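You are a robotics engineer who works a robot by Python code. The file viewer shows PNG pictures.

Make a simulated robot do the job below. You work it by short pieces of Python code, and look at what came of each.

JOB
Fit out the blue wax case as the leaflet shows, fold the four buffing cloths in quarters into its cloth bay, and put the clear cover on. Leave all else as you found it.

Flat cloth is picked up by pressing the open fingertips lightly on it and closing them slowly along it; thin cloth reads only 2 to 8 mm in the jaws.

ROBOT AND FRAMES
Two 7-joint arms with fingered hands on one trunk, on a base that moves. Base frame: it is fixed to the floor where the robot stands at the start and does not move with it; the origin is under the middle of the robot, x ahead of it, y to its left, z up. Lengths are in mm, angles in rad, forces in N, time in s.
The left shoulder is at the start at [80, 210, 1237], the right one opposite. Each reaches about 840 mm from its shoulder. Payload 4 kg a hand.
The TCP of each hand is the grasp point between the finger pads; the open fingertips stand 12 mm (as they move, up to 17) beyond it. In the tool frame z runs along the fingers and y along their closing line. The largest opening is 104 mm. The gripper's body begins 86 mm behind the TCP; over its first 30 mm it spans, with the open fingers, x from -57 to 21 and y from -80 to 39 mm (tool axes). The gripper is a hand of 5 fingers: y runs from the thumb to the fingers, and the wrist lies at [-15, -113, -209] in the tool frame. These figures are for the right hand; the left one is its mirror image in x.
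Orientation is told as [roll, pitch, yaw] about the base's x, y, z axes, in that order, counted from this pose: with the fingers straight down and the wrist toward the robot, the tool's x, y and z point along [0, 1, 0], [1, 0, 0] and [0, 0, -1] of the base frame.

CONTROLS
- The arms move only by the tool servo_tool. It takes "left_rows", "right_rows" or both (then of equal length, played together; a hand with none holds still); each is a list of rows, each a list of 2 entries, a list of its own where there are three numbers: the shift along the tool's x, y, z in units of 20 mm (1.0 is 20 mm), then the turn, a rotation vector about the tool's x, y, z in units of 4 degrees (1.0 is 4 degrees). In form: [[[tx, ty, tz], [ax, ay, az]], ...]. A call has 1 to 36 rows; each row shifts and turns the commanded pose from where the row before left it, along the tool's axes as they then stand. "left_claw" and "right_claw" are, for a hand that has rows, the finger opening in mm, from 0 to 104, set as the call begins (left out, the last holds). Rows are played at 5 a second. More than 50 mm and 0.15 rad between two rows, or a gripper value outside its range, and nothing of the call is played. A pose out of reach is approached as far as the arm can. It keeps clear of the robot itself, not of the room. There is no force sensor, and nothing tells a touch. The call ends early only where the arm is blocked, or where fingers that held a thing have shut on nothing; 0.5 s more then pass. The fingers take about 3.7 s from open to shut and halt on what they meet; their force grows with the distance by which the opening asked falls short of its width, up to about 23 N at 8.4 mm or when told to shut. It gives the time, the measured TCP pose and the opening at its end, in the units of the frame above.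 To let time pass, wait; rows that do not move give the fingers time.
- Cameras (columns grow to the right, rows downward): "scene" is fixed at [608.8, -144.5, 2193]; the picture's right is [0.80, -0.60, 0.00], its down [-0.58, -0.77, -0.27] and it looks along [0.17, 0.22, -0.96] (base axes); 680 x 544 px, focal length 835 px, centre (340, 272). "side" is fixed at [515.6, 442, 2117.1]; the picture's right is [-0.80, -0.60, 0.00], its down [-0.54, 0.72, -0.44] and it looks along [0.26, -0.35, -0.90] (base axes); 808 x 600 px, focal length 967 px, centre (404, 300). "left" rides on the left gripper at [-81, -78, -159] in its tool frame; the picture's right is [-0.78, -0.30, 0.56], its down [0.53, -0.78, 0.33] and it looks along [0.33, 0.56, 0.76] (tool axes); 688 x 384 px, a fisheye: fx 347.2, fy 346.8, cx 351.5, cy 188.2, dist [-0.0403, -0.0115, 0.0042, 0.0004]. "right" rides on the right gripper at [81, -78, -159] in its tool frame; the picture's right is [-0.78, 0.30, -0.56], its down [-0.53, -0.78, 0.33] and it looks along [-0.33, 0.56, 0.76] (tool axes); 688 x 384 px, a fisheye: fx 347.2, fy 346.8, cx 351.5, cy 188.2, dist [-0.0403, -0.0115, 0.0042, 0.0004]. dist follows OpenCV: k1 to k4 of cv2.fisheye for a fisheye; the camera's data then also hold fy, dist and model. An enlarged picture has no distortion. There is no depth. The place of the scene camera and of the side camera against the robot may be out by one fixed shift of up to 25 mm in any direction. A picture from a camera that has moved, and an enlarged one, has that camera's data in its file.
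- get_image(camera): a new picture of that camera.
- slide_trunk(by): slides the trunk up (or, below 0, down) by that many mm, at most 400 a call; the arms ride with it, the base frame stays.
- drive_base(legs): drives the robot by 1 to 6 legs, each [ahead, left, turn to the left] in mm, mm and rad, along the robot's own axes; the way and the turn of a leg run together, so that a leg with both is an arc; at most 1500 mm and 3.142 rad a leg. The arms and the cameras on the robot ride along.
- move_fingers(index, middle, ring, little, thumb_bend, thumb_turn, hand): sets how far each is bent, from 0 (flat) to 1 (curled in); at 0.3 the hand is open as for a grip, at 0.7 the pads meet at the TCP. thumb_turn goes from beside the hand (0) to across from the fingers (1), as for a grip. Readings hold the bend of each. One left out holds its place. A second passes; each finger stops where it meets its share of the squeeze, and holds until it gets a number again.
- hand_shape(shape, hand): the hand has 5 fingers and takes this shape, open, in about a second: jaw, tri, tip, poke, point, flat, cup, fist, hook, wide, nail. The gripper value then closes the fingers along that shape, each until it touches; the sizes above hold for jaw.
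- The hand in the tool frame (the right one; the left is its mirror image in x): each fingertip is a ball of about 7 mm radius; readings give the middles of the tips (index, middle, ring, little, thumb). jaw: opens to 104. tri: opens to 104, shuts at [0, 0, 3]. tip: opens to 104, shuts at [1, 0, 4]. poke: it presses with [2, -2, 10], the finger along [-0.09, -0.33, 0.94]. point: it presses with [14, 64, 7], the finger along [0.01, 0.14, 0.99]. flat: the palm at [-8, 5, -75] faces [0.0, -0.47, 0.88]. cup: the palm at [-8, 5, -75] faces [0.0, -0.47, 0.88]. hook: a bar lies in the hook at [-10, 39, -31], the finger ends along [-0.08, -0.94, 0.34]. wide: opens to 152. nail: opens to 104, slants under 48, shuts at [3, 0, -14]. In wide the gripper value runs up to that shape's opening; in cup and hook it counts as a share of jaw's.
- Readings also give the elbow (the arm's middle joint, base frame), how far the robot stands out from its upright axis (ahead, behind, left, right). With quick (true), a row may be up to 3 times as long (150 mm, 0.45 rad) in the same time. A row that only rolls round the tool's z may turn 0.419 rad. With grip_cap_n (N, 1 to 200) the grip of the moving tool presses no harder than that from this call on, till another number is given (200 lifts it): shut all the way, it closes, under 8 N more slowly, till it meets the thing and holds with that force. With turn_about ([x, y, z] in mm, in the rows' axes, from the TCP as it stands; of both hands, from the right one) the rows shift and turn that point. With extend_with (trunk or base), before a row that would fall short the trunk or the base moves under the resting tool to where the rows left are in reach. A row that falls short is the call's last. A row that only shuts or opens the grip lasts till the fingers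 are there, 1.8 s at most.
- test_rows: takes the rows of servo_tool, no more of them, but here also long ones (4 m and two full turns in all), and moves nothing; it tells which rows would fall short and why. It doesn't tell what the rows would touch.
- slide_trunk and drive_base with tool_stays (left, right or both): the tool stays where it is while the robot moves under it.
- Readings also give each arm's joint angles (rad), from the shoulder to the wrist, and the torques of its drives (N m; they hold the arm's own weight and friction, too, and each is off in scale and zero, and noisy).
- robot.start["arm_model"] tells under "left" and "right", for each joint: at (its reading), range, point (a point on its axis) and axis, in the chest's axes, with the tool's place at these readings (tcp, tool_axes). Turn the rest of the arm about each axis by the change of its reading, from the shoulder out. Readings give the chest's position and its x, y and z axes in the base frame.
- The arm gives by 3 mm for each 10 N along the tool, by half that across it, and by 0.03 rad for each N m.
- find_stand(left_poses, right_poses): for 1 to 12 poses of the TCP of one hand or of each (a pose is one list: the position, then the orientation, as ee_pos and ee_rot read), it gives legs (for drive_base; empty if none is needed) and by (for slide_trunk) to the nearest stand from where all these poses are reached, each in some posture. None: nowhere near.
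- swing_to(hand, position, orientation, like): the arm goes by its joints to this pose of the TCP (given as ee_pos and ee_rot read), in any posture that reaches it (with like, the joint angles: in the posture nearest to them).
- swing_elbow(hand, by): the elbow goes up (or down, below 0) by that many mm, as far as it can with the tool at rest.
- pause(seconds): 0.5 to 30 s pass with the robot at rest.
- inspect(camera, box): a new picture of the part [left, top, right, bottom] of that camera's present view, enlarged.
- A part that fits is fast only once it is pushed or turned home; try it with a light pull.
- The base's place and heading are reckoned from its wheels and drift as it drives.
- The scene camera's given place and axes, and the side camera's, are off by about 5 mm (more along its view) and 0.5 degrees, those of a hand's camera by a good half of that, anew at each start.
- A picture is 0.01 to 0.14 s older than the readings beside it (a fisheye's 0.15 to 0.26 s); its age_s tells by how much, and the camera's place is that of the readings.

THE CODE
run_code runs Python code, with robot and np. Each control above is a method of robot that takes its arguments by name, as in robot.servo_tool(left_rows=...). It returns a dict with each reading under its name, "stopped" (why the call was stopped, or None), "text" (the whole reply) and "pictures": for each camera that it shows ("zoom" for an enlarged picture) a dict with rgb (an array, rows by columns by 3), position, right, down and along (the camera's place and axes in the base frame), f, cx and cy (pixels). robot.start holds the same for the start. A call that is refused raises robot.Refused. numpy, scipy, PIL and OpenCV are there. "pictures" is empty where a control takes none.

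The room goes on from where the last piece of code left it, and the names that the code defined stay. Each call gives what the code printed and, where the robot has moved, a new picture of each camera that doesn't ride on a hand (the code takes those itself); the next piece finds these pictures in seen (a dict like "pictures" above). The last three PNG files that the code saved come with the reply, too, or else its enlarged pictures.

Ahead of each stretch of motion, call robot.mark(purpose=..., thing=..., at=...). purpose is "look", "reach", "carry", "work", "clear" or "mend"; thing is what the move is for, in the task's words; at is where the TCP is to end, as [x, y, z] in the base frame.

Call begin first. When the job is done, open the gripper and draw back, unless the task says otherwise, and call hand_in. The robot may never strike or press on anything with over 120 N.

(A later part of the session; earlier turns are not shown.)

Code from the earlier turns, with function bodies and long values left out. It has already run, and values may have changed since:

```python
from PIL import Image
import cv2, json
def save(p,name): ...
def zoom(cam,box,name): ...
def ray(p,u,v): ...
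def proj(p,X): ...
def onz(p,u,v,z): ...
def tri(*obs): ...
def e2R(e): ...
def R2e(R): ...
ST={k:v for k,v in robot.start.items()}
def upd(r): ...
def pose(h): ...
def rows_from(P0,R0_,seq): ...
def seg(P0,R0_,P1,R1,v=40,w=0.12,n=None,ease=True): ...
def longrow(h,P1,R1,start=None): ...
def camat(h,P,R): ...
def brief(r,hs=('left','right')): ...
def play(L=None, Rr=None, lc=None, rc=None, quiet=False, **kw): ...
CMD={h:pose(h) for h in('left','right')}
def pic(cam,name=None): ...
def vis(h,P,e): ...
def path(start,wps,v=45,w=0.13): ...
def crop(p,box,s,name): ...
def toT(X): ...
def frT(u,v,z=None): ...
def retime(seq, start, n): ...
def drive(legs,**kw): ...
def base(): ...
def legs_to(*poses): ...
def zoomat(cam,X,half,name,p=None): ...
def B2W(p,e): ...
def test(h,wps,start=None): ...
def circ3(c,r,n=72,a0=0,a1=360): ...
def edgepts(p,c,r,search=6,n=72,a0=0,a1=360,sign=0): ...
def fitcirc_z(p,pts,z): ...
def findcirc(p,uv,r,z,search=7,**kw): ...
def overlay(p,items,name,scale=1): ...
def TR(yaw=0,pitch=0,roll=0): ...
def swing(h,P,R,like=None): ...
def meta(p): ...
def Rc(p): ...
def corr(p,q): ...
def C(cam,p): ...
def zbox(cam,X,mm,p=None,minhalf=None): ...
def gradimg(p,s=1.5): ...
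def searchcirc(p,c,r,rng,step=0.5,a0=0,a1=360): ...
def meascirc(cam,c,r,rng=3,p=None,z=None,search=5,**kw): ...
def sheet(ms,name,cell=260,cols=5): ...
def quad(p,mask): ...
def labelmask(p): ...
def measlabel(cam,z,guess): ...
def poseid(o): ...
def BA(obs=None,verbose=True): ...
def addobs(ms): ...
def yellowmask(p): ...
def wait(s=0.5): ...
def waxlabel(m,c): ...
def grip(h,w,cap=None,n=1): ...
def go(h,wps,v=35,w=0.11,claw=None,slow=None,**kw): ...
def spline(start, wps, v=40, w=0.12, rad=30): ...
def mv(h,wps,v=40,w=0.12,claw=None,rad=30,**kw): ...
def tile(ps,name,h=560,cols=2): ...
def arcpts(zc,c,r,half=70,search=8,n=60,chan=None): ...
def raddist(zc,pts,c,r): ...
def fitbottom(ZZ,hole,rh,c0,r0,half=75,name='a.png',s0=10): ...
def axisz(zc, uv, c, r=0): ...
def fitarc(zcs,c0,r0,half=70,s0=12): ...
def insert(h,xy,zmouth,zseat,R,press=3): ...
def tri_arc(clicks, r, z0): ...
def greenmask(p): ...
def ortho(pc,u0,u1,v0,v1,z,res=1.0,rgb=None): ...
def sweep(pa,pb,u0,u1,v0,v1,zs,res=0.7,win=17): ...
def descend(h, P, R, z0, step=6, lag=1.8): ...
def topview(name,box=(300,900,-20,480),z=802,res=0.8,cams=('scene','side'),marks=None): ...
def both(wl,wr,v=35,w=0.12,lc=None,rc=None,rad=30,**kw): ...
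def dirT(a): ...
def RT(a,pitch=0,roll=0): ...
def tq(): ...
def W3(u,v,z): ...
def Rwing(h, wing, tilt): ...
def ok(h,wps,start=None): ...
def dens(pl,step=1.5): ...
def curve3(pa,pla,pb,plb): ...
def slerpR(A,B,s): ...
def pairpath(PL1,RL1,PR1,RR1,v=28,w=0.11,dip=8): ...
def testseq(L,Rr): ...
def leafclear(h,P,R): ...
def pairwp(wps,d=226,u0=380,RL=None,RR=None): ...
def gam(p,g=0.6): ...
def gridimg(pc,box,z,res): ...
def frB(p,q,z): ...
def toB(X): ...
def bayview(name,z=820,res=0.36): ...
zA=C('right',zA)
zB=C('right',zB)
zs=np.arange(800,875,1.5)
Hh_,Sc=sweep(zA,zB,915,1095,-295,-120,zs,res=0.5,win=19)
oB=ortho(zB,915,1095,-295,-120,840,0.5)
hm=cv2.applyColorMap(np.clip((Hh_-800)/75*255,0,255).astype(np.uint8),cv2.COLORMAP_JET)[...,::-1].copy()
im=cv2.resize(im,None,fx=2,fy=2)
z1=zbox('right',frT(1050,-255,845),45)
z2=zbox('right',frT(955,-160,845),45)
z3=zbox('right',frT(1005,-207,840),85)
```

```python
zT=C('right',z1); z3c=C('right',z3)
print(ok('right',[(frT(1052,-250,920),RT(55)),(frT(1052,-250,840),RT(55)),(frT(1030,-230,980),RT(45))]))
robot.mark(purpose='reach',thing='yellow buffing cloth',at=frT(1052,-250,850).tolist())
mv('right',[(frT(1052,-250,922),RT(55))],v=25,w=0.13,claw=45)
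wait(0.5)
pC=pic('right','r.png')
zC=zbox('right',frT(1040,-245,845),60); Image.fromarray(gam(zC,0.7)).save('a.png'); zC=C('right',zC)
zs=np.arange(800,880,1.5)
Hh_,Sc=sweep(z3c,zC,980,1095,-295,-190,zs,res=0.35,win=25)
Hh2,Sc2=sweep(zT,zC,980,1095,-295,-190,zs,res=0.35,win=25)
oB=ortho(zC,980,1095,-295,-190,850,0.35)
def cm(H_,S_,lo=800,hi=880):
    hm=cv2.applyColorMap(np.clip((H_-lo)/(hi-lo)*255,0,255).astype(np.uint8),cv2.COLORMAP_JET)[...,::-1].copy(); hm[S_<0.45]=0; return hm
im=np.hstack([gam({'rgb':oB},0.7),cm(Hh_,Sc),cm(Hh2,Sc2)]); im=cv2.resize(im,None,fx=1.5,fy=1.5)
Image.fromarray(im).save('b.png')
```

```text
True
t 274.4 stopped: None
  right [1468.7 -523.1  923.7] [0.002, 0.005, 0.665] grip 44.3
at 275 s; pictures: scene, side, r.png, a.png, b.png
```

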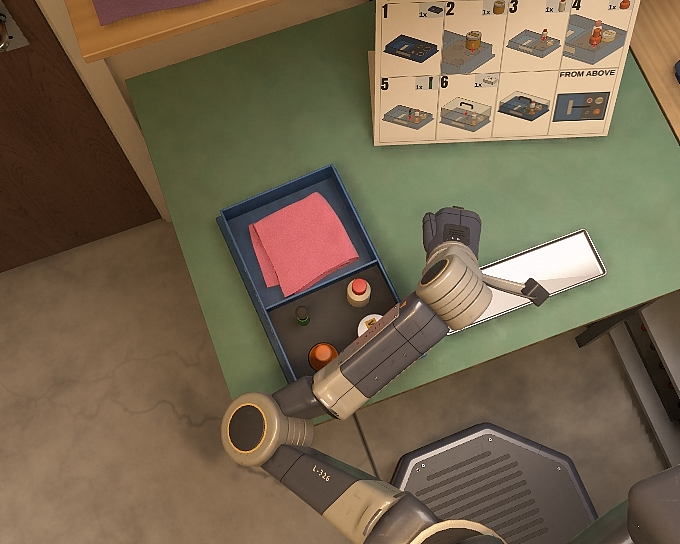

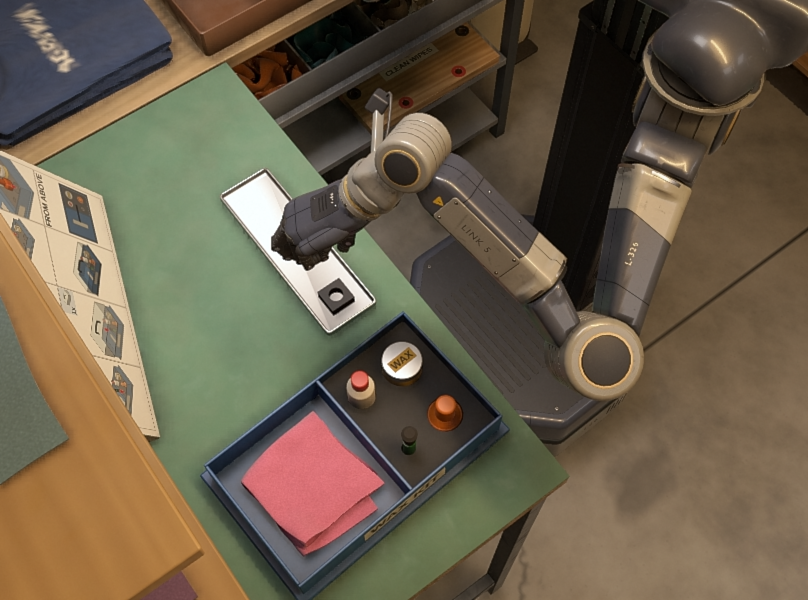

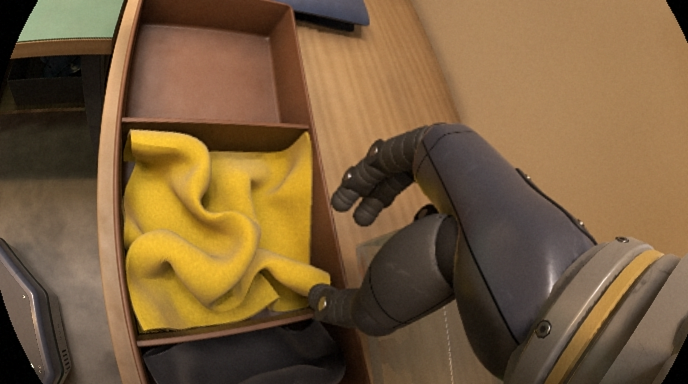

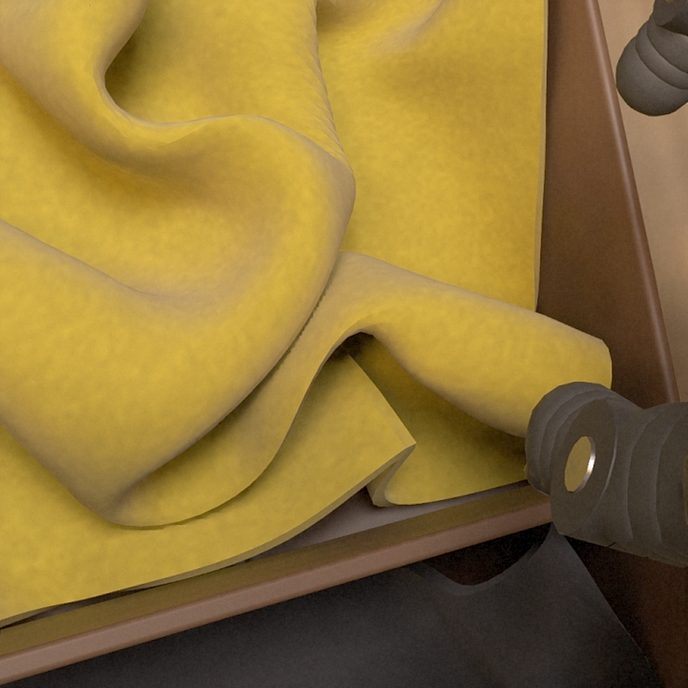

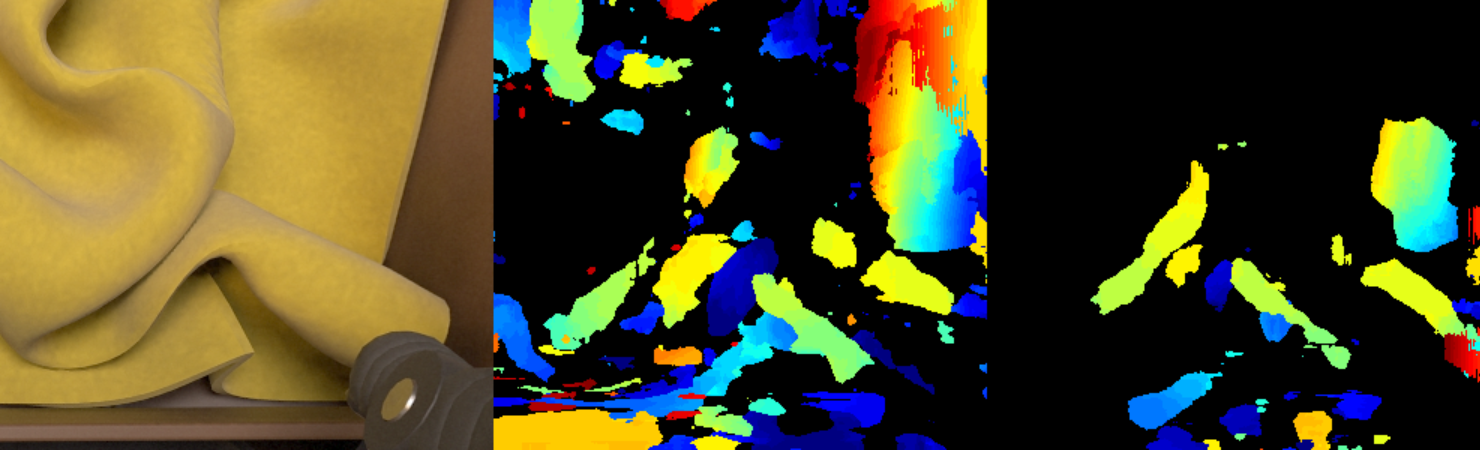

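```python
print(ST['right_fingertips'])
R=RT(55)
robot.mark(purpose='reach',thing='yellow buffing cloth',at=frT(1046,-249,838).tolist())
mv('right',[(frT(1046,-249,875),R),(frT(1046,-249,838),R)],v=14,claw=36)
wait(0.5)
zC2=zbox('right',frT(1046,-249,838),60); Image.fromarray(gam(zC2,0.7)).save('a.png'); print(toT(pose('right')[0]),ST['right_fingertips'])
```

```text
[[9.2, 28.9, 3.4], [-8.3, 28.4, 4.3], [-24.5, -6.9, -56.0], [-36.2, -8.2, -62.2], [0.0, -30.1, 3.2]]
t 276.9 stopped: None
  right [1463.6 -520.8  839.5] [0.002, 0.004, 0.663] grip 34.2
[1045.92 -250.87  839.7 ] [[8.6, 24.4, 4.9], [-8.6, 25.0, 4.0], [-24.5, -6.9, -56.0], [-37.2, -8.1, -61.2], [0.7, -25.9, 3.3]]
at 277 s; pictures: scene, side, a.png
```

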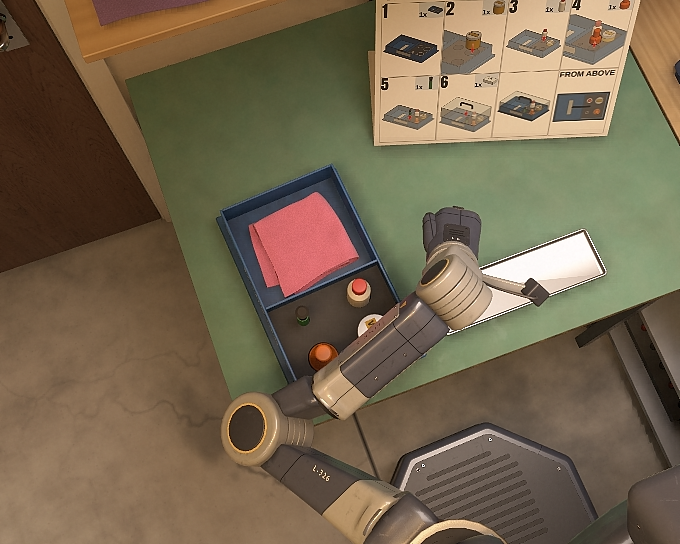

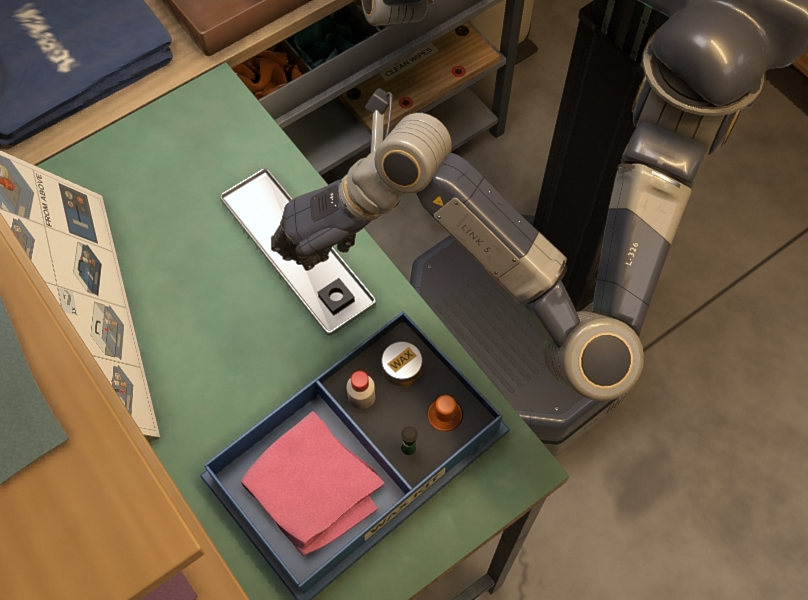

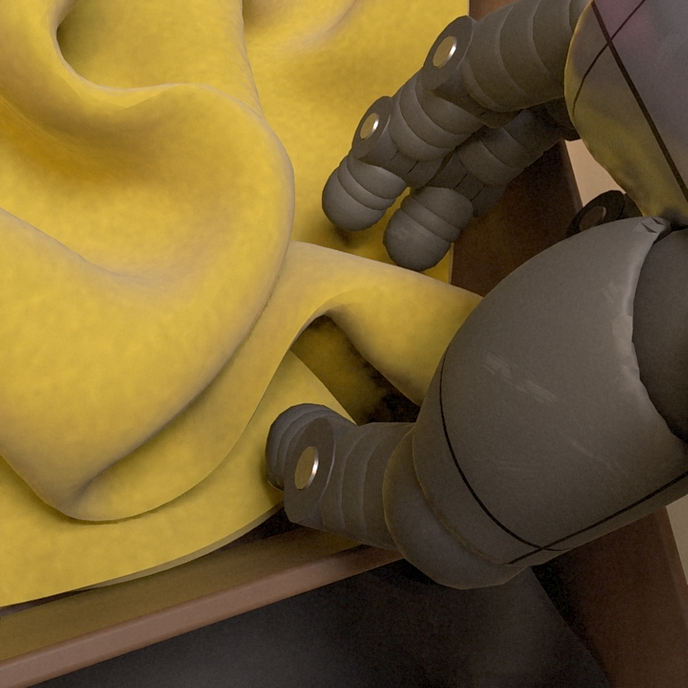

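```python
robot.mark(purpose='carry',thing='yellow buffing cloth',at=frT(570,235,1175).tolist())
grip('right',0,cap=16,n=7)
zC2=zbox('right',frT(1046,-249,838),60); Image.fromarray(gam(zC2,0.7)).save('a.png')
P1=[(frT(1040,-243,900),RT(55)),(frT(1010,-210,1020),RT(35)),(frT(985,-170,1130),RT(15,-0.25)),(frT(900,-20,1170),RT(30,-0.25)),(frT(700,170,1175),RT(45,-0.1)),(frT(590,235,1175),RT(50))]
for k in range(1,7): print(k,ok('right',P1[:k]))
```

```text
t 280.5 None grip 0.0 [[10.9, 0.6, 3.8], [-11.2, 3.3, 4.8], [-26.7, -5.3, -65.8], [-36.8, -5.8, -69.9], [-0.4, -9.9, 4.2]]
1 True
2 True
3 True
4 True
5 True
6 True
at 281 s; pictures: scene, side, a.png
```

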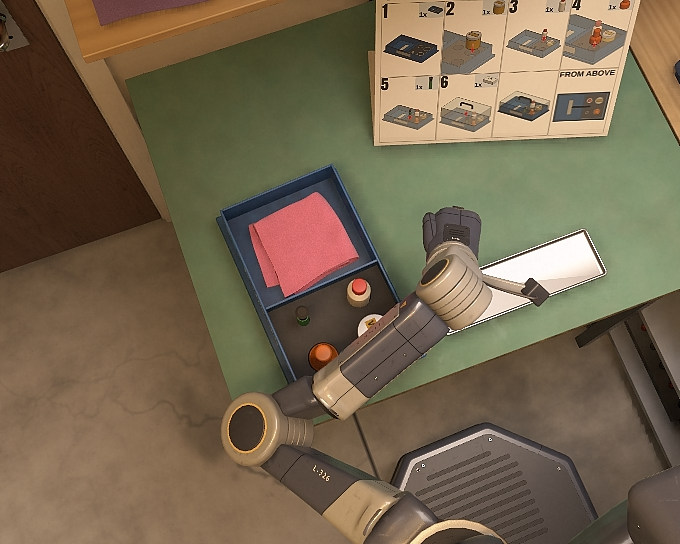

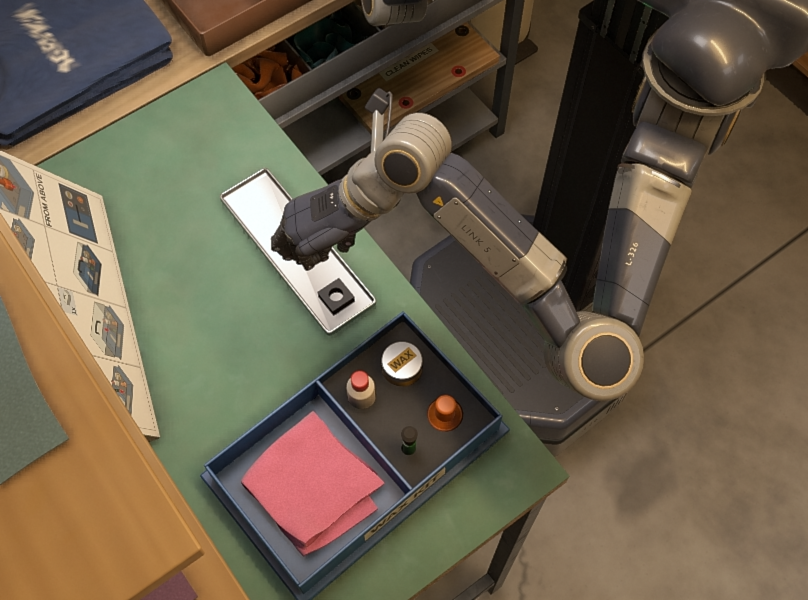

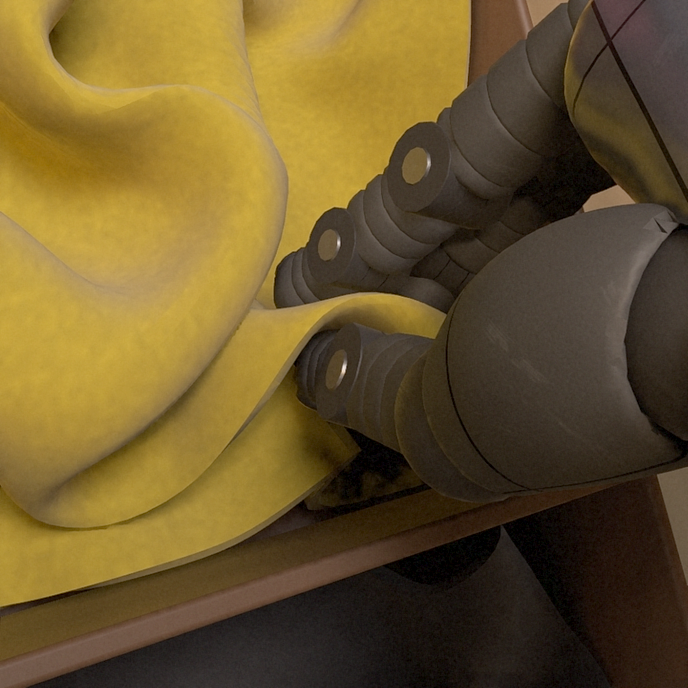

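```python
mv('right',P1[:3],v=30,w=0.1)
wait(0.5)
p=pic('right','r.png'); print(ST['right_fingertips'])
z_=zoom('right',[0,30,380,384],'a.png')
```

```text
t 283.5 stopped: None
  right [1428.2 -426.7 1130.6] [-0.002, -0.255, -0.031] grip 0.0
[[10.9, 0.6, 3.8], [-11.2, 3.3, 4.8], [-26.7, -5.3, -65.8], [-36.6, -5.0, -69.2], [-2.5, -8.9, 4.6]]
at 284 s; pictures: scene, side, r.png, a.png
```

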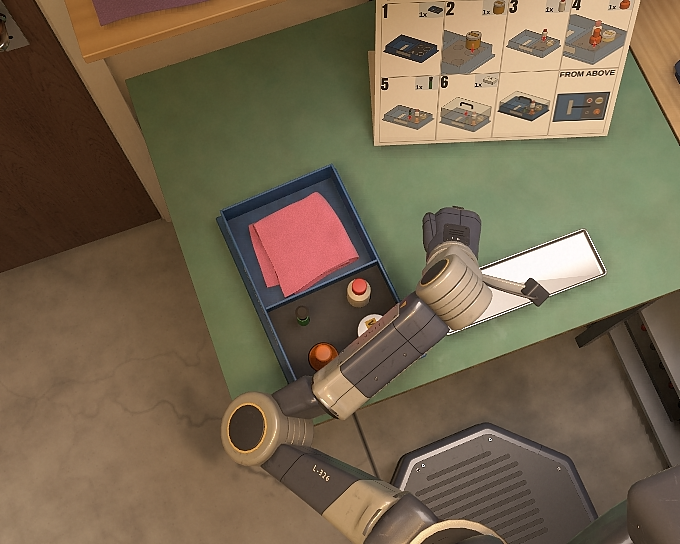

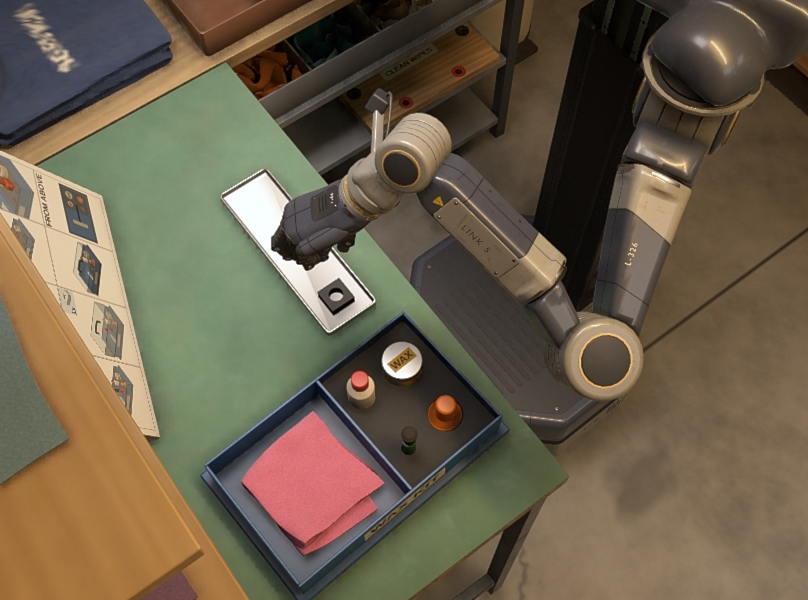

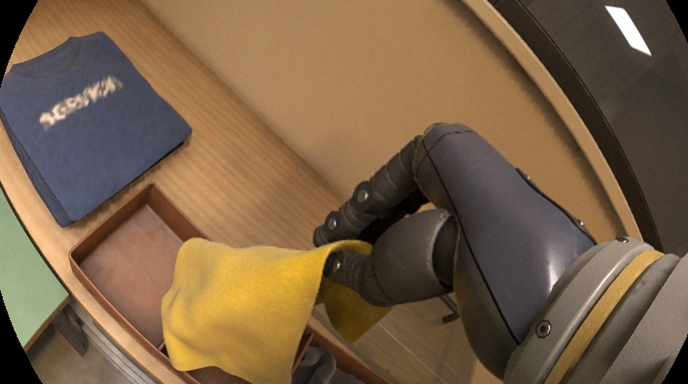

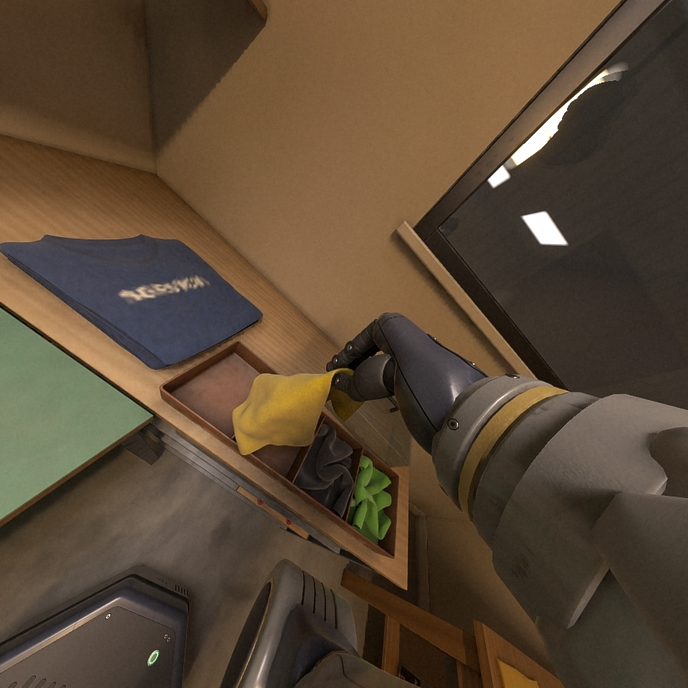

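```python
mv('right',[(frT(900,-20,1170),RT(30,-0.25)),(frT(720,160,1175),RT(45,-0.1)),(frT(620,225,1175),RT(55))],v=36,w=0.1,rad=60)
wait(1.0)
def hangview(X,mm=190,cams=('scene','side','left','right'),name='a.png',g=0.8):
    out={}; ims=[]
    for cam in cams:
        z_=zbox(cam,X,mm)
        if z_ is None: print(cam,'none'); continue
        out[cam]=C(cam,z_); ims.append(gam(z_,g))
    return out,ims
HV,ims=hangview(frT(620,225,1020))
Image.fromarray(ims[0]).save('a.png');Image.fromarray(ims[1]).save('b.png');Image.fromarray(np.hstack(ims[2:])).save('c.png')
```

```text
t 287.0 stopped: None
  right [1428.3 -427.3 1129.6] [0.0, -0.255, -0.031] grip 0.0
right none
at 288 s; pictures: scene, side, a.png, b.png, c.png
```

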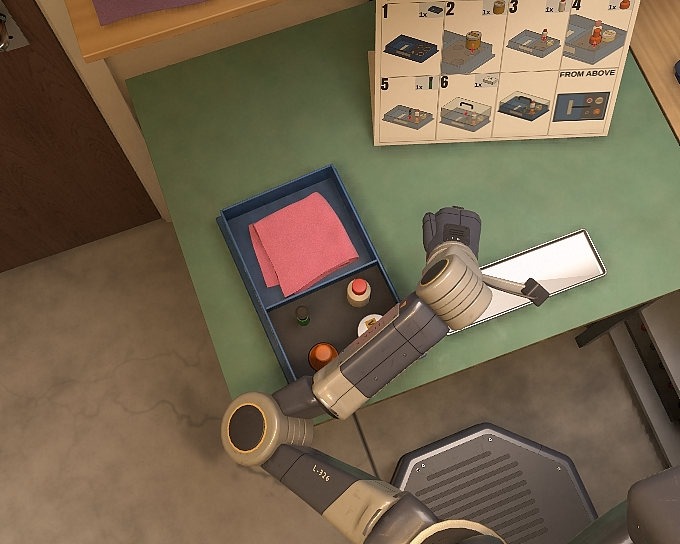

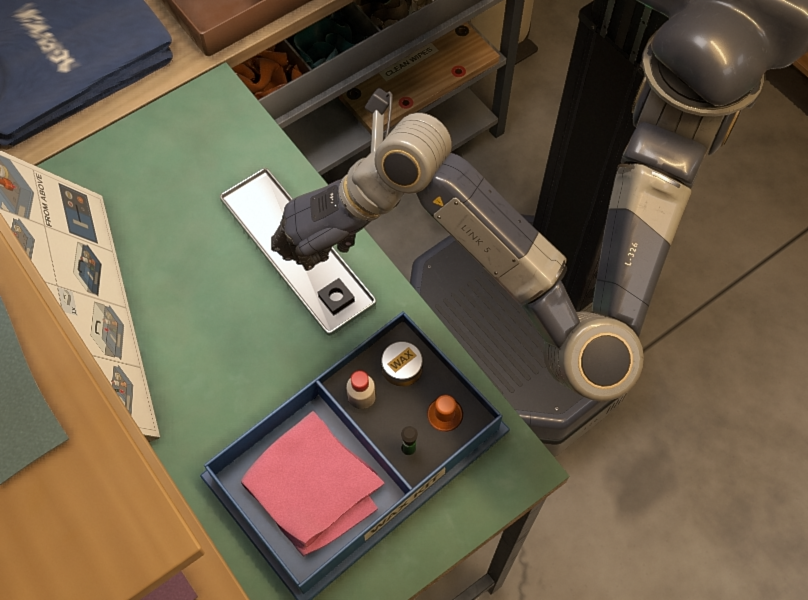

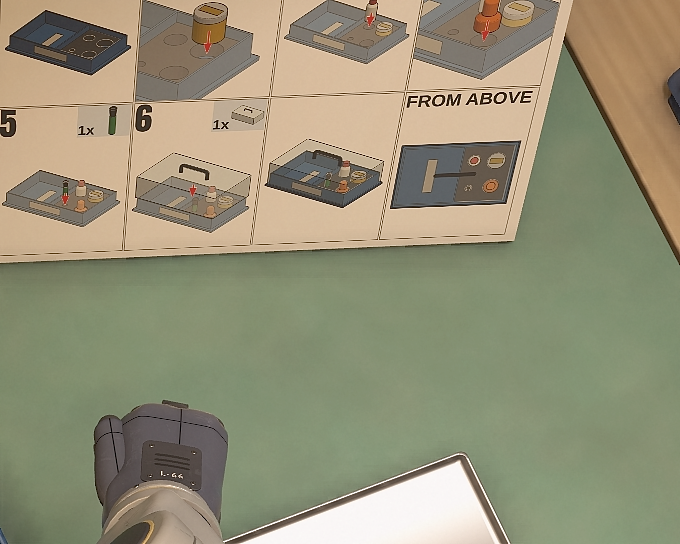

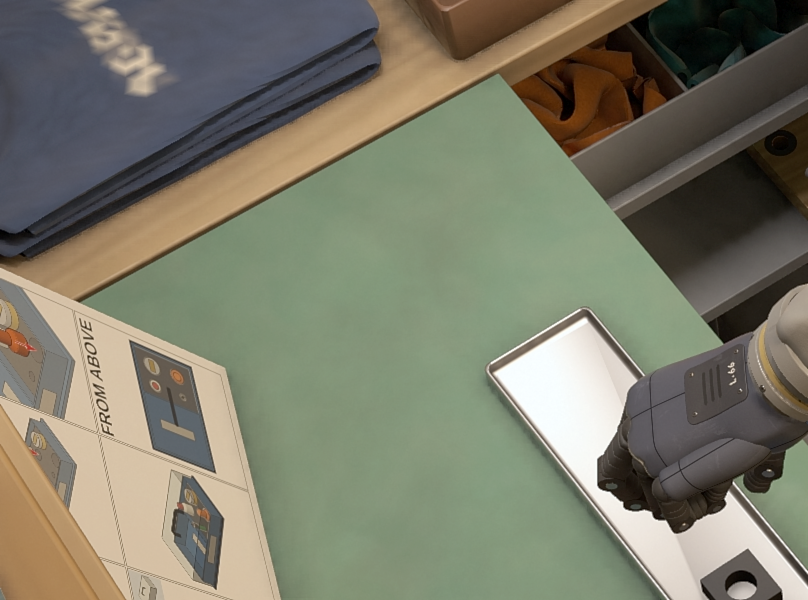

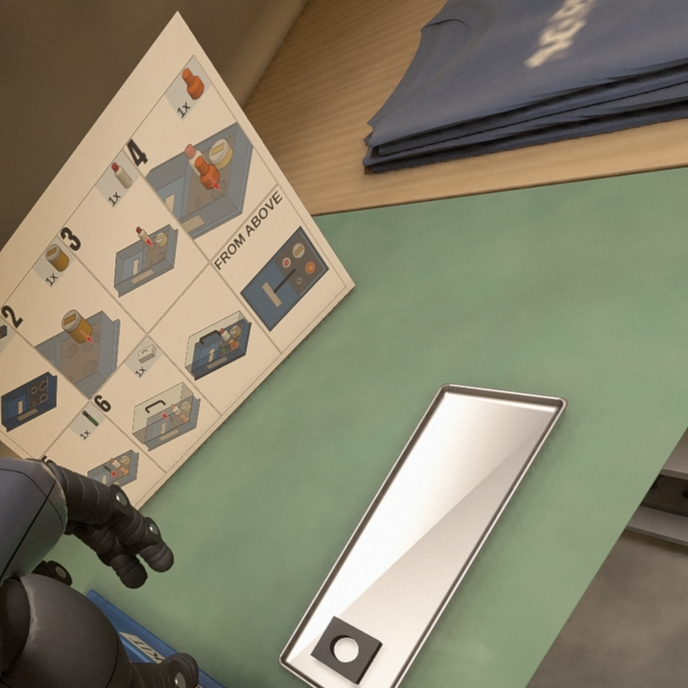

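```python
r=robot.get_image(camera='right'); print(r['text'][:1800]); save(r['pictures']['right'],'r.png')
print(toT(CMD['right'][0]),toT(pose('right')[0]))
```

```text
taken
[ 620.  225. 1175.] [ 986.25 -170.67 1129.6 ]
at 288 s; pictures: r.png
```

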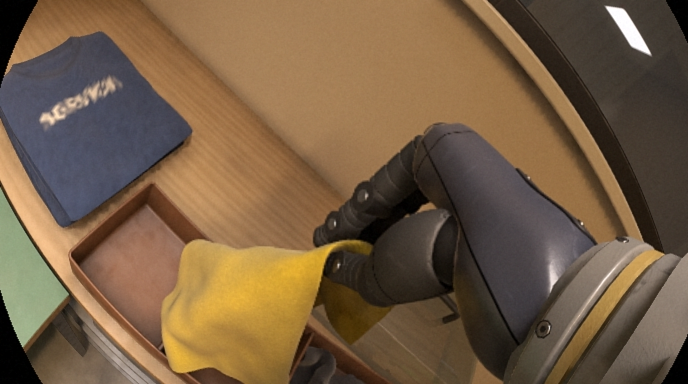

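```python
print(ST['right_joint angles'],ST['right_elbow'],[j['range'] for j in robot.start['arm_model']['right']['joints']] if 'joints' in robot.start['arm_model']['right'] else robot.start['arm_model']['right'])
CMD['right']=(frT(985,-170,1130),RT(15,-0.25))
W_=[(frT(900,-20,1170),RT(30,-0.25)),(frT(720,160,1175),RT(45,-0.1)),(frT(620,225,1175),RT(55))]
s=spline(CMD['right'],W_,36,0.1,60)
rows=rows_from(*CMD['right'],s); print(len(rows),np.round(rows[:3],2))
print(robot.test_rows(right_rows=rows)['text'][:900])
```

```text
[1.861, 0.799, -0.342, 2.213, 0.403, -2.009, 0.208] [1216.0, -499.0, 1014.0] {'at': [0.8039, 1.07844, -1.22365, 2.0635, 0.6805, -1.71618, 0.89692], 'range': [[-1.8675, 1.8675], [-1.15192, 2.16421], [-2.56563, 2.56563], [0.03491, 2.56563], [-2.86234, 2.86234], [-2.00713, 2.00713], [-3.00197, 3.00197]], 'point': [[77.0, -209.9, 70.3], [77.2, -209.9, 0.3], [132.3, -267.0, -42.1], [245.2, -411.0, -147.1], [265.8, -330.7, -94.8], [348.3, -173.0, 4.9], [390.6, -173.0, -50.8]], 'axis': [[0.0023, -0.0001, -1.0], [-0.72, -0.6939, -0.0016], [0.6126, -0.6345, -0.4713], [0.0617, -0.5561, 0.8288], [0.4045, 0.7731, 0.4886], [0.622, -0.6242, 0.4727], [0.6048, -0.0005, -0.7964]], 'slides': [False, False, False, False, False, False, False], 'tcp': [462.5, -158.1, -203.9], 'tool_axes': [[0.0004, 1.0, -0.0003], [1.0, -0.0004, 0.0037], [0.0037, -0.0003, -1.0]]}
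17 [[[ 0.85 -0.16 -0.25]
  [-0.    0.09 -0.37]]

 [[ 1.62 -0.27 -0.47]
  [-0.    0.18 -0.7 ]]

 [[ 1.64 -0.19 -0.45]
  [-0.    0.18 -0.7 ]]]
right hand would fall short: row 1, 2, 3 (row 1: joint 1, 6 at its end (1 is at the shoulder); short by 10.0 mm and 0.017 rad; another posture of the arm reaches the last pose; with extend_with the robot looks for a place from which the rows are in reach)
right fingertips at the last pose, as now bent (base frame): [[1185.0, 65.0, 1170.0], [1201.0, 50.0, 1169.0], [1203.0, 33.0, 1239.0], [1210.0, 24.0, 1244.0], [1186.0, 49.0, 1170.0]]
at 288 s; pictures: scene, side
```

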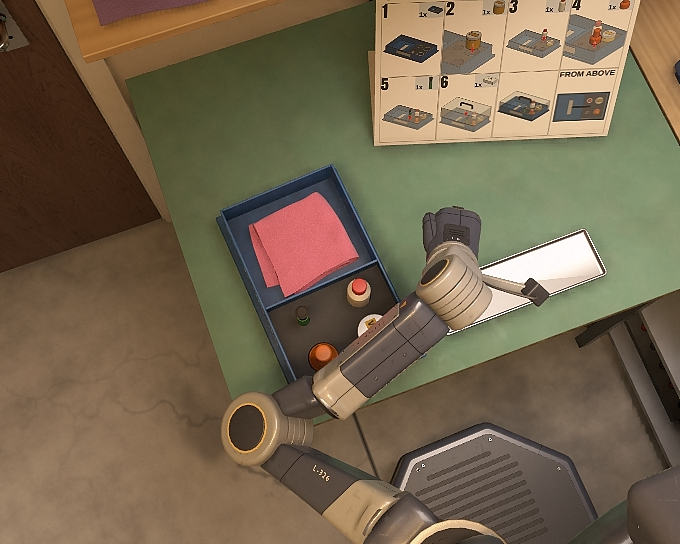

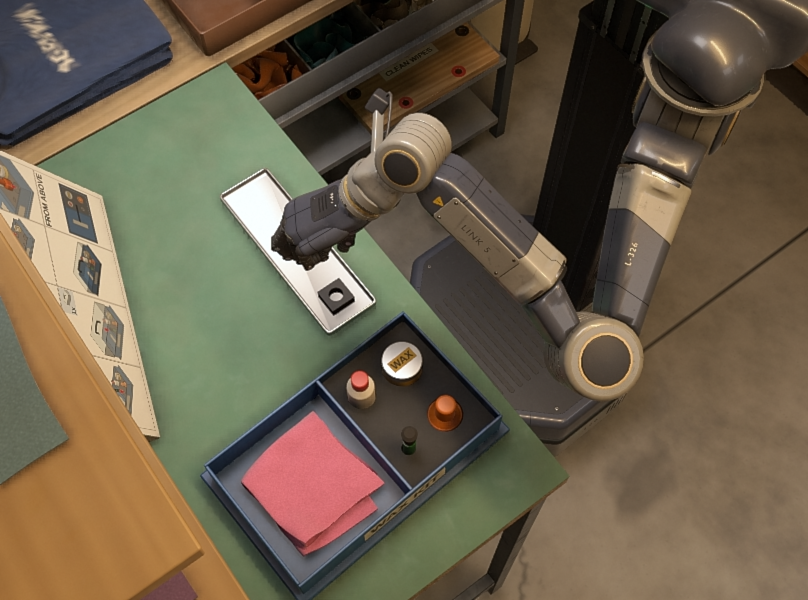

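```python
_play0=play
def play(L=None,Rr=None,lc=None,rc=None,quiet=False,force=False,**kw):
    if not force and not testseq(L,Rr): raise RuntimeError('rows fall short; nothing moved')
    r=_play0(L,Rr,lc,rc,quiet,**kw)
    for h,s in(('left',L),('right',Rr)):
        if s and np.linalg.norm(pose(h)[0]-s[-1][0])>8:
            print('OFF TARGET',h,r['text'][:500]); CMD[h]=pose(h)
    return r
def tmv(h,wps,v=36,w=0.1,rad=30,start=None):
    s=spline(start or CMD[h],wps,v,w,rad); pre=[] if start is None else [start]
    t=robot.test_rows(**{h+'_rows':rows_from(*CMD[h],(pre+s)[:36])})['text'].split('\n')[0]
    return 'ok' if 'short' not in t else t[:200]
print(frT(620,225,1175))
for p1,p2 in[(-0.45,-0.2),(-0.55,-0.3),(-0.65,-0.35)]:
  for a1 in(25,40):
    W_=[(frT(920,-40,1160),RT(a1,p1)),(frT(730,160,1175),RT(50,p2)),(frT(620,225,1175),RT(55,-0.1))]
    print(p1,p2,a1,tmv('right',W_,rad=60))
```

```text
[1190.23   56.45 1175.  ]
-0.45 -0.2 25 ok
-0.45 -0.2 40 ok
-0.55 -0.3 25 ok
-0.55 -0.3 40 ok
-0.65 -0.35 25 ok
-0.65 -0.35 40 ok
at 288 s; pictures: scene, side
```

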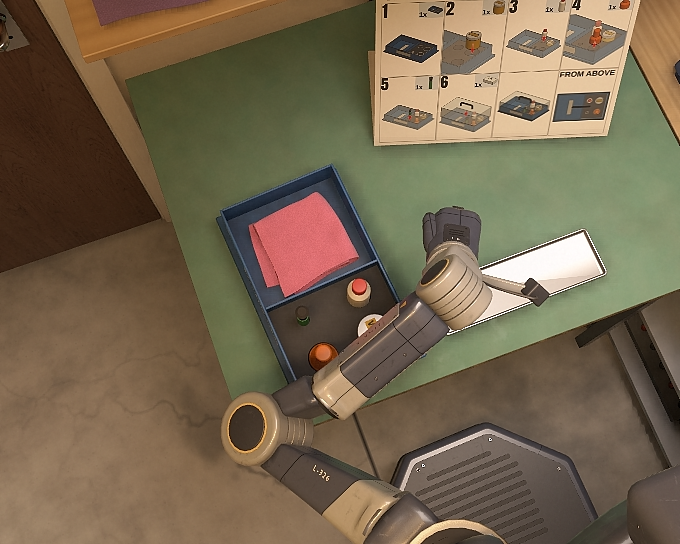

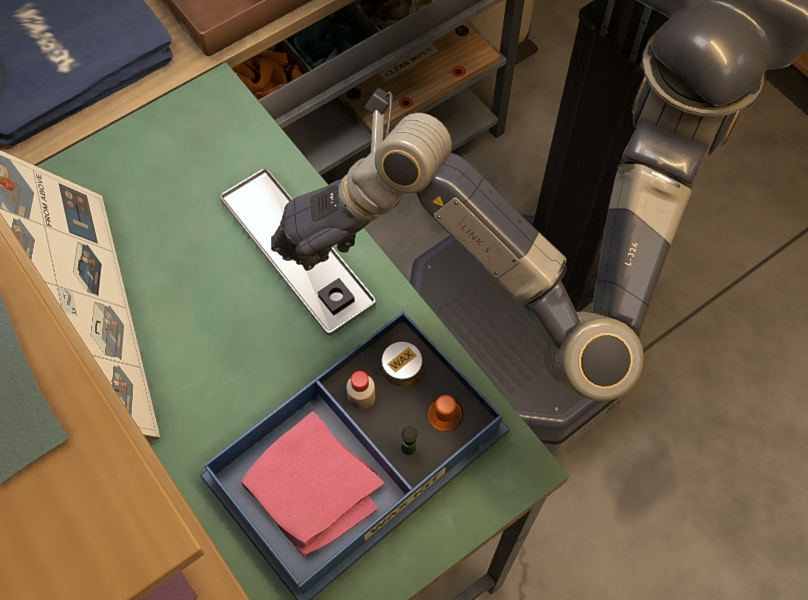

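```python
W_=[(frT(920,-40,1170),RT(28,-0.5)),(frT(730,160,1180),RT(55,-0.25)),(frT(620,225,1180),RT(70,-0.1))]
mv('right',W_,v=36,w=0.1,rad=60)
wait(1.0)
HV,ims=hangview(frT(620,225,1020))
Image.fromarray(ims[0]).save('a.png');Image.fromarray(ims[1]).save('b.png');Image.fromarray(np.hstack(ims[2:])).save('c.png')
```

```text
t 291.9 stopped: None
  right [1191.4   56.7 1178.7] [-0.005, -0.101, 0.93] grip 0.0
at 293 s; pictures: scene, side, a.png, b.png, c.png
```

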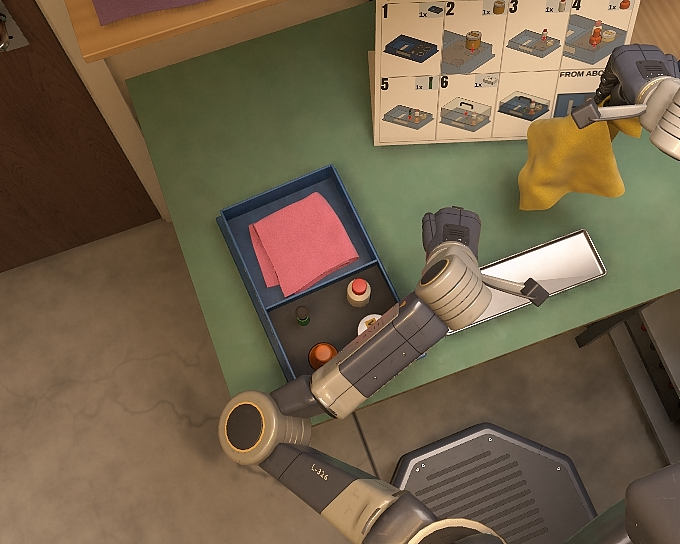

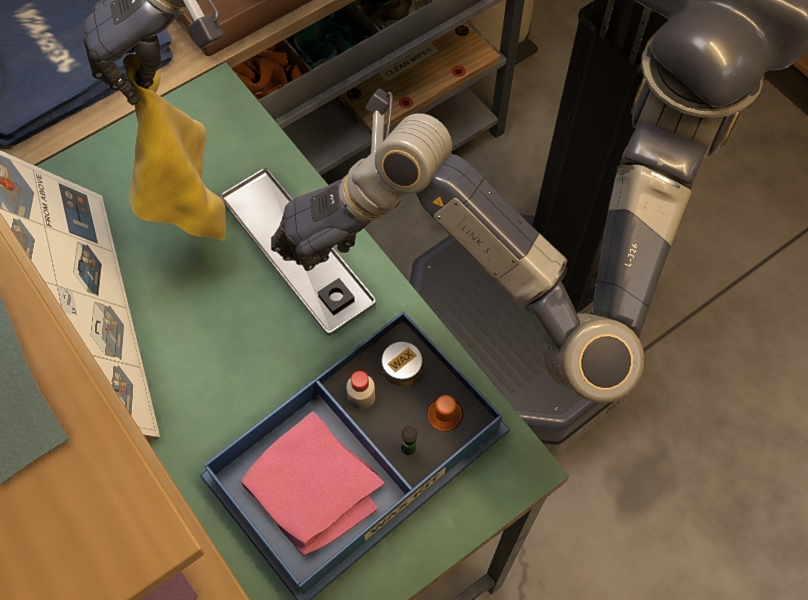

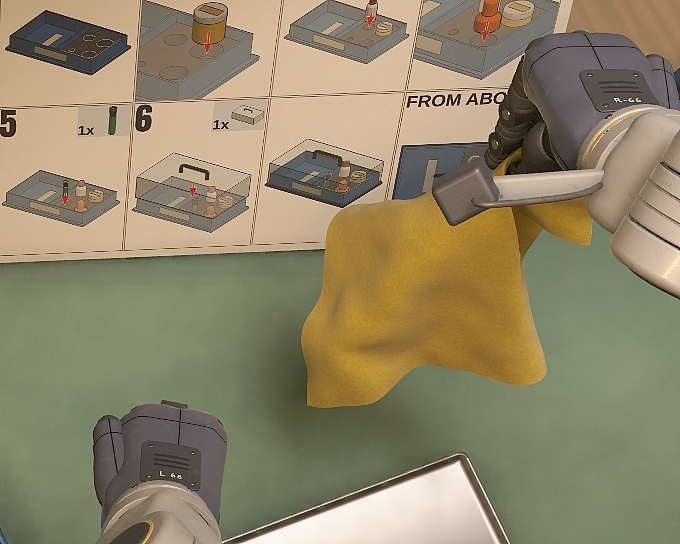

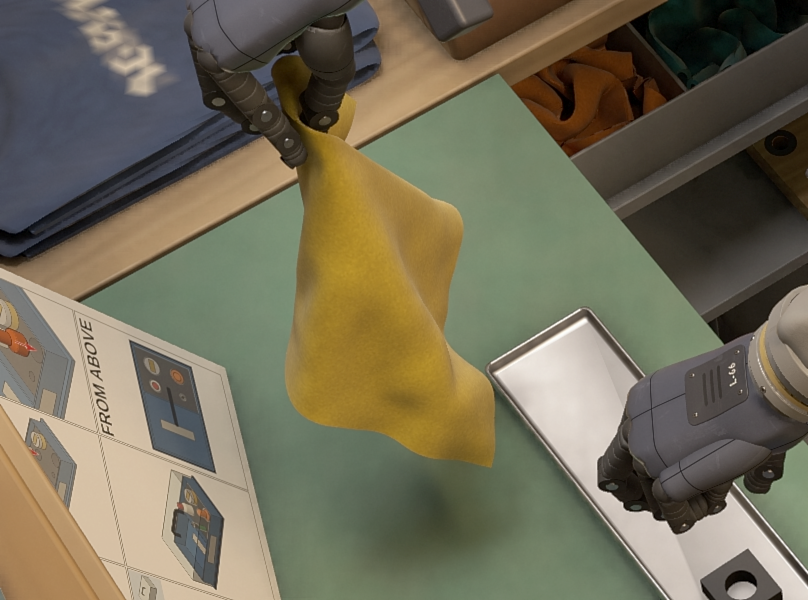

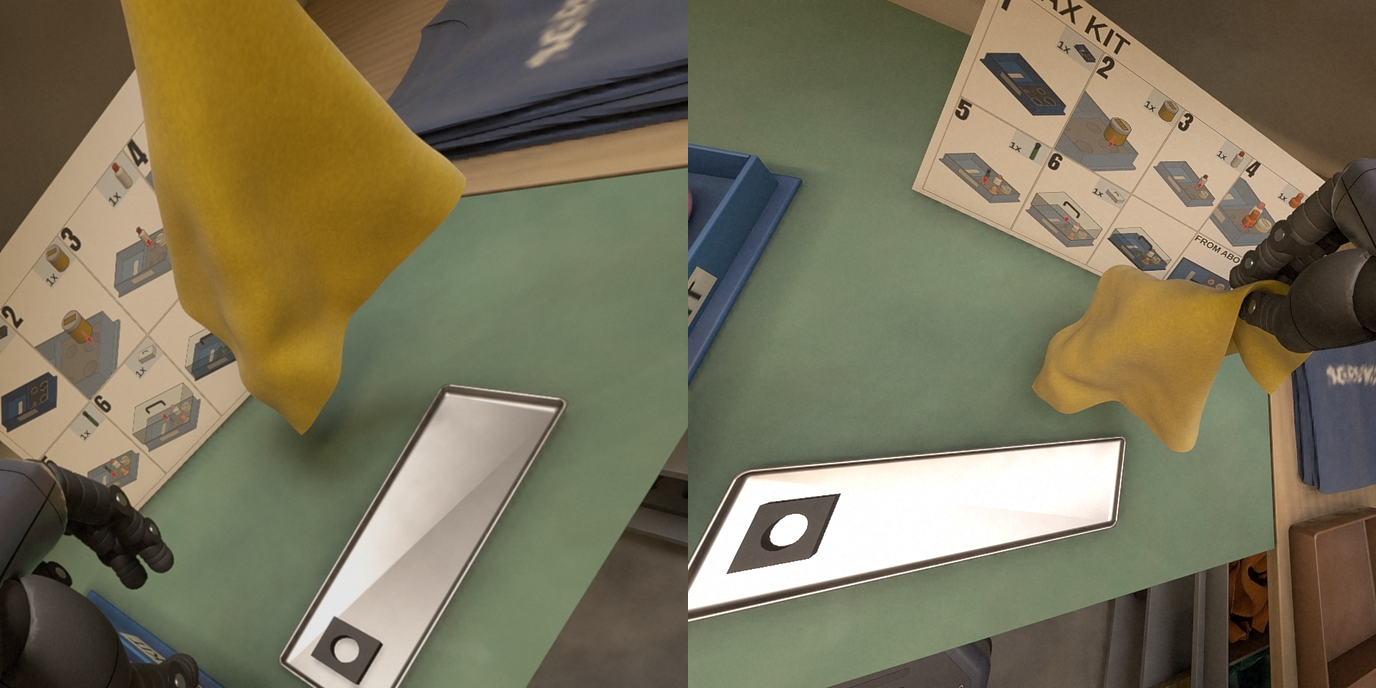

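```python
X,e=tri((HV['scene'],308,406),(HV['side'],492,466),(HV['left'],302,434),(HV['right'],344,386)); print(toT(X),e)
Z2={}; ims=[]
for cam in('scene','side','left','right'):
    z_=zbox(cam,X+[0,0,35],65); Z2[cam]=C(cam,z_); ims.append(gam(z_,0.75))
Image.fromarray(np.hstack([np.pad(ims[0],((0,56),(0,0),(0,0))),ims[1]])).save('a.png'); Image.fromarray(np.hstack(ims[2:])).save('b.png')
```

```text
[546.8  200.88 895.69] [4.45 0.59 2.52 1.43]
at 297 s; pictures: a.png, b.png
```

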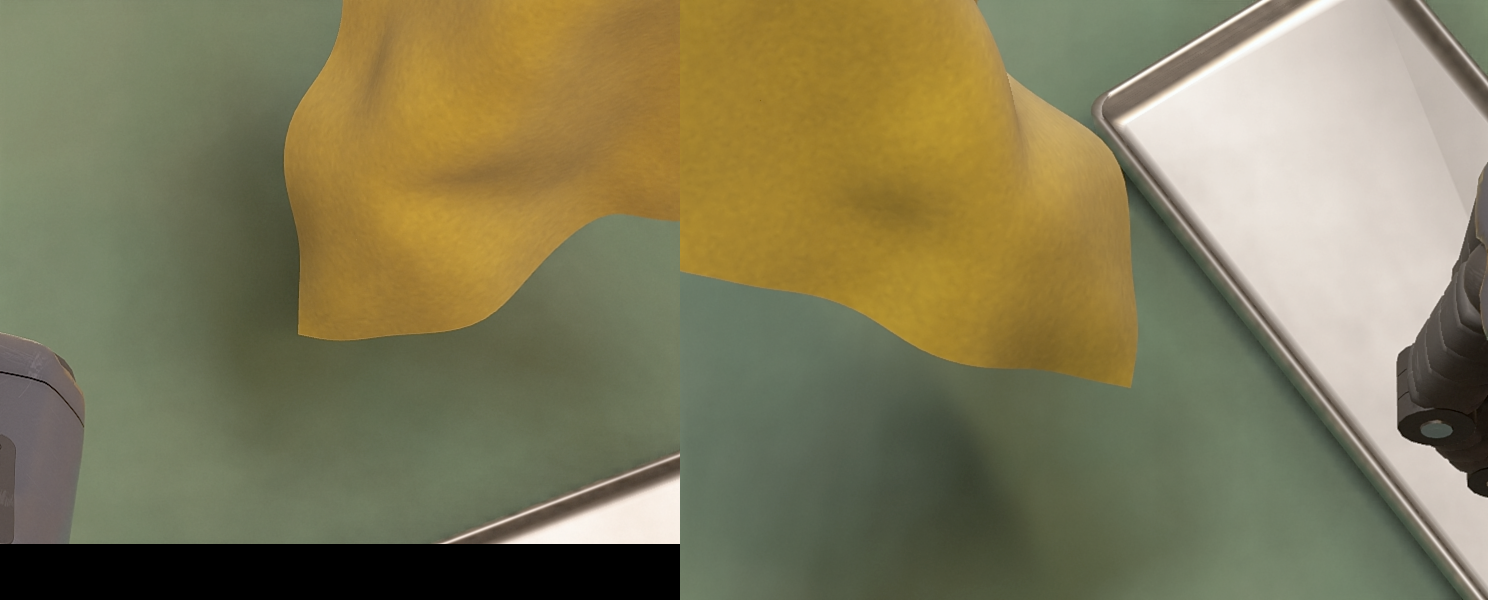

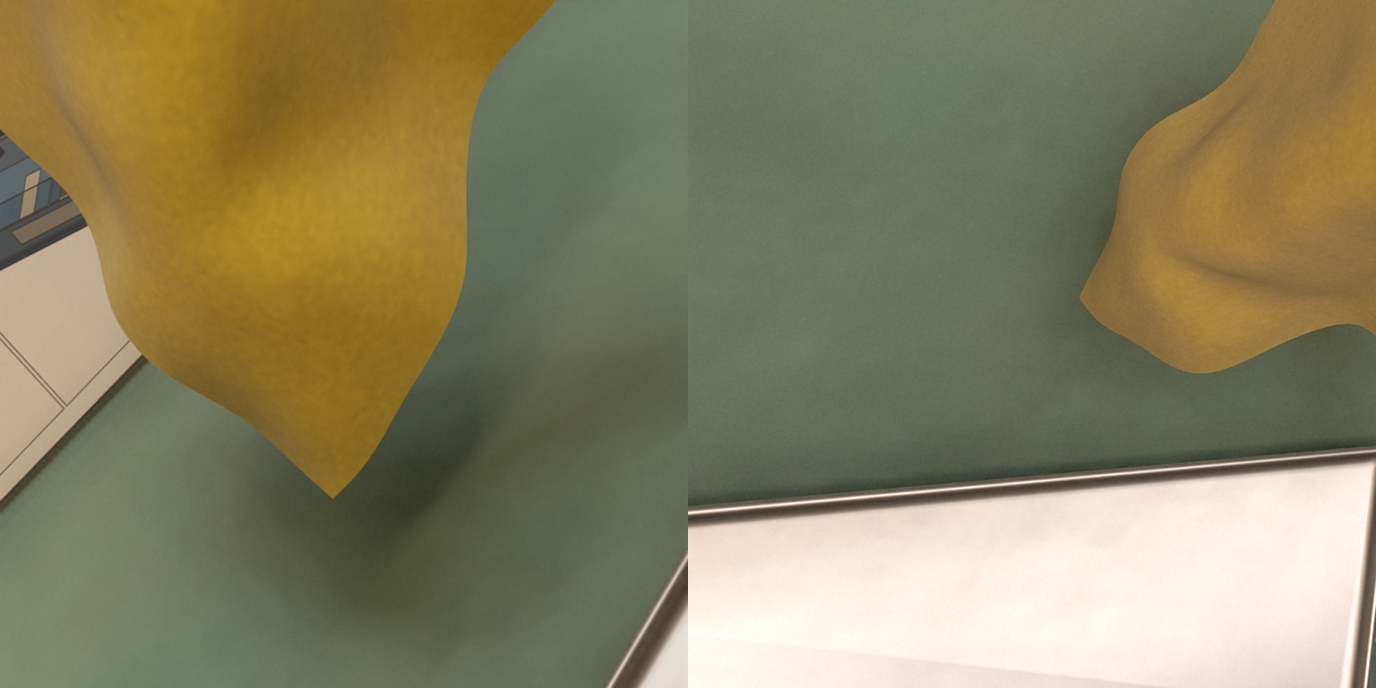

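```python
X,e=tri((Z2['scene'],298,334),(Z2['side'],1132-680,387),(Z2['left'],333,498),(Z2['right'],1080-688,297)); print(toT(X),e)
eA_left=[(333,498),(365,462),(400,405),(435,345),(460,295),(467,230),(470,150),(485,88)]
eA_side=[(452,387),(457,340),(455,280),(450,215),(443,170),(425,142),(380,110),(328,72)]
eA_scene=[(298,334),(340,340),(400,336),(460,328),(495,312),(540,262),(580,226),(615,214)]
eB_left=[(333,498),(290,458),(240,415),(190,390),(140,352),(112,305),(98,245),(70,195)]
eB_side=[(452,387),(400,376),(350,369),(290,366),(240,350),(190,318),(140,296),(70,286),(0,272)]
for a,b in[(eA_left,eA_side),(eB_left,eB_side)]:
    for t,d in curve3(Z2['left'],a,Z2['side'],b): print(np.round(t,1),round(d,1))
    print()
for t,d in curve3(Z2['left'],eA_left,Z2['scene'],eA_scene): print(np.round(t,1),round(d,1))
```

```text
[541.09 199.07 896.51] [0.31 0.41 0.26 0.41]
[540.7 198.5 897.8] 0.1
[547.6 191.4 905.9] 0.1
[556.7 184.2 918.3] 0.1
[565.9 178.2 929.2] 0.1
[574.2 175.7 935.7] 0.2
[585.3 179.2 941. ] 0.1
[599.4 185.1 946.8] 0.0
[603.9 185.5 951.8] 9.4

[541.3 199.2 896.6] 0.0
[543.  208.2 908. ] 0.0
[544.5 218.7 920.1] 0.1
[541.4 225.6 932.6] 0.1
[541.7 235.  944.1] 0.1
[547.  242.6 952.4] 0.0
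[556.2 248.9 960.3] 0.1
[561.9 256.5 968.9] 0.1

[540.7 198.5 897.8] 0.1
[547.1 190.8 907. ] 0.2
[556.3 183.8 919. ] 0.0
[565.9 178.2 929.3] 0.1
[574.9 176.4 934.4] 0.1
[586.7 180.4 939.1] 0.1
[601.  186.5 944.7] 0.0
[610.1 186.7 951.7] 0.1
at 297 s; pictures: none, as the robot has not moved
```

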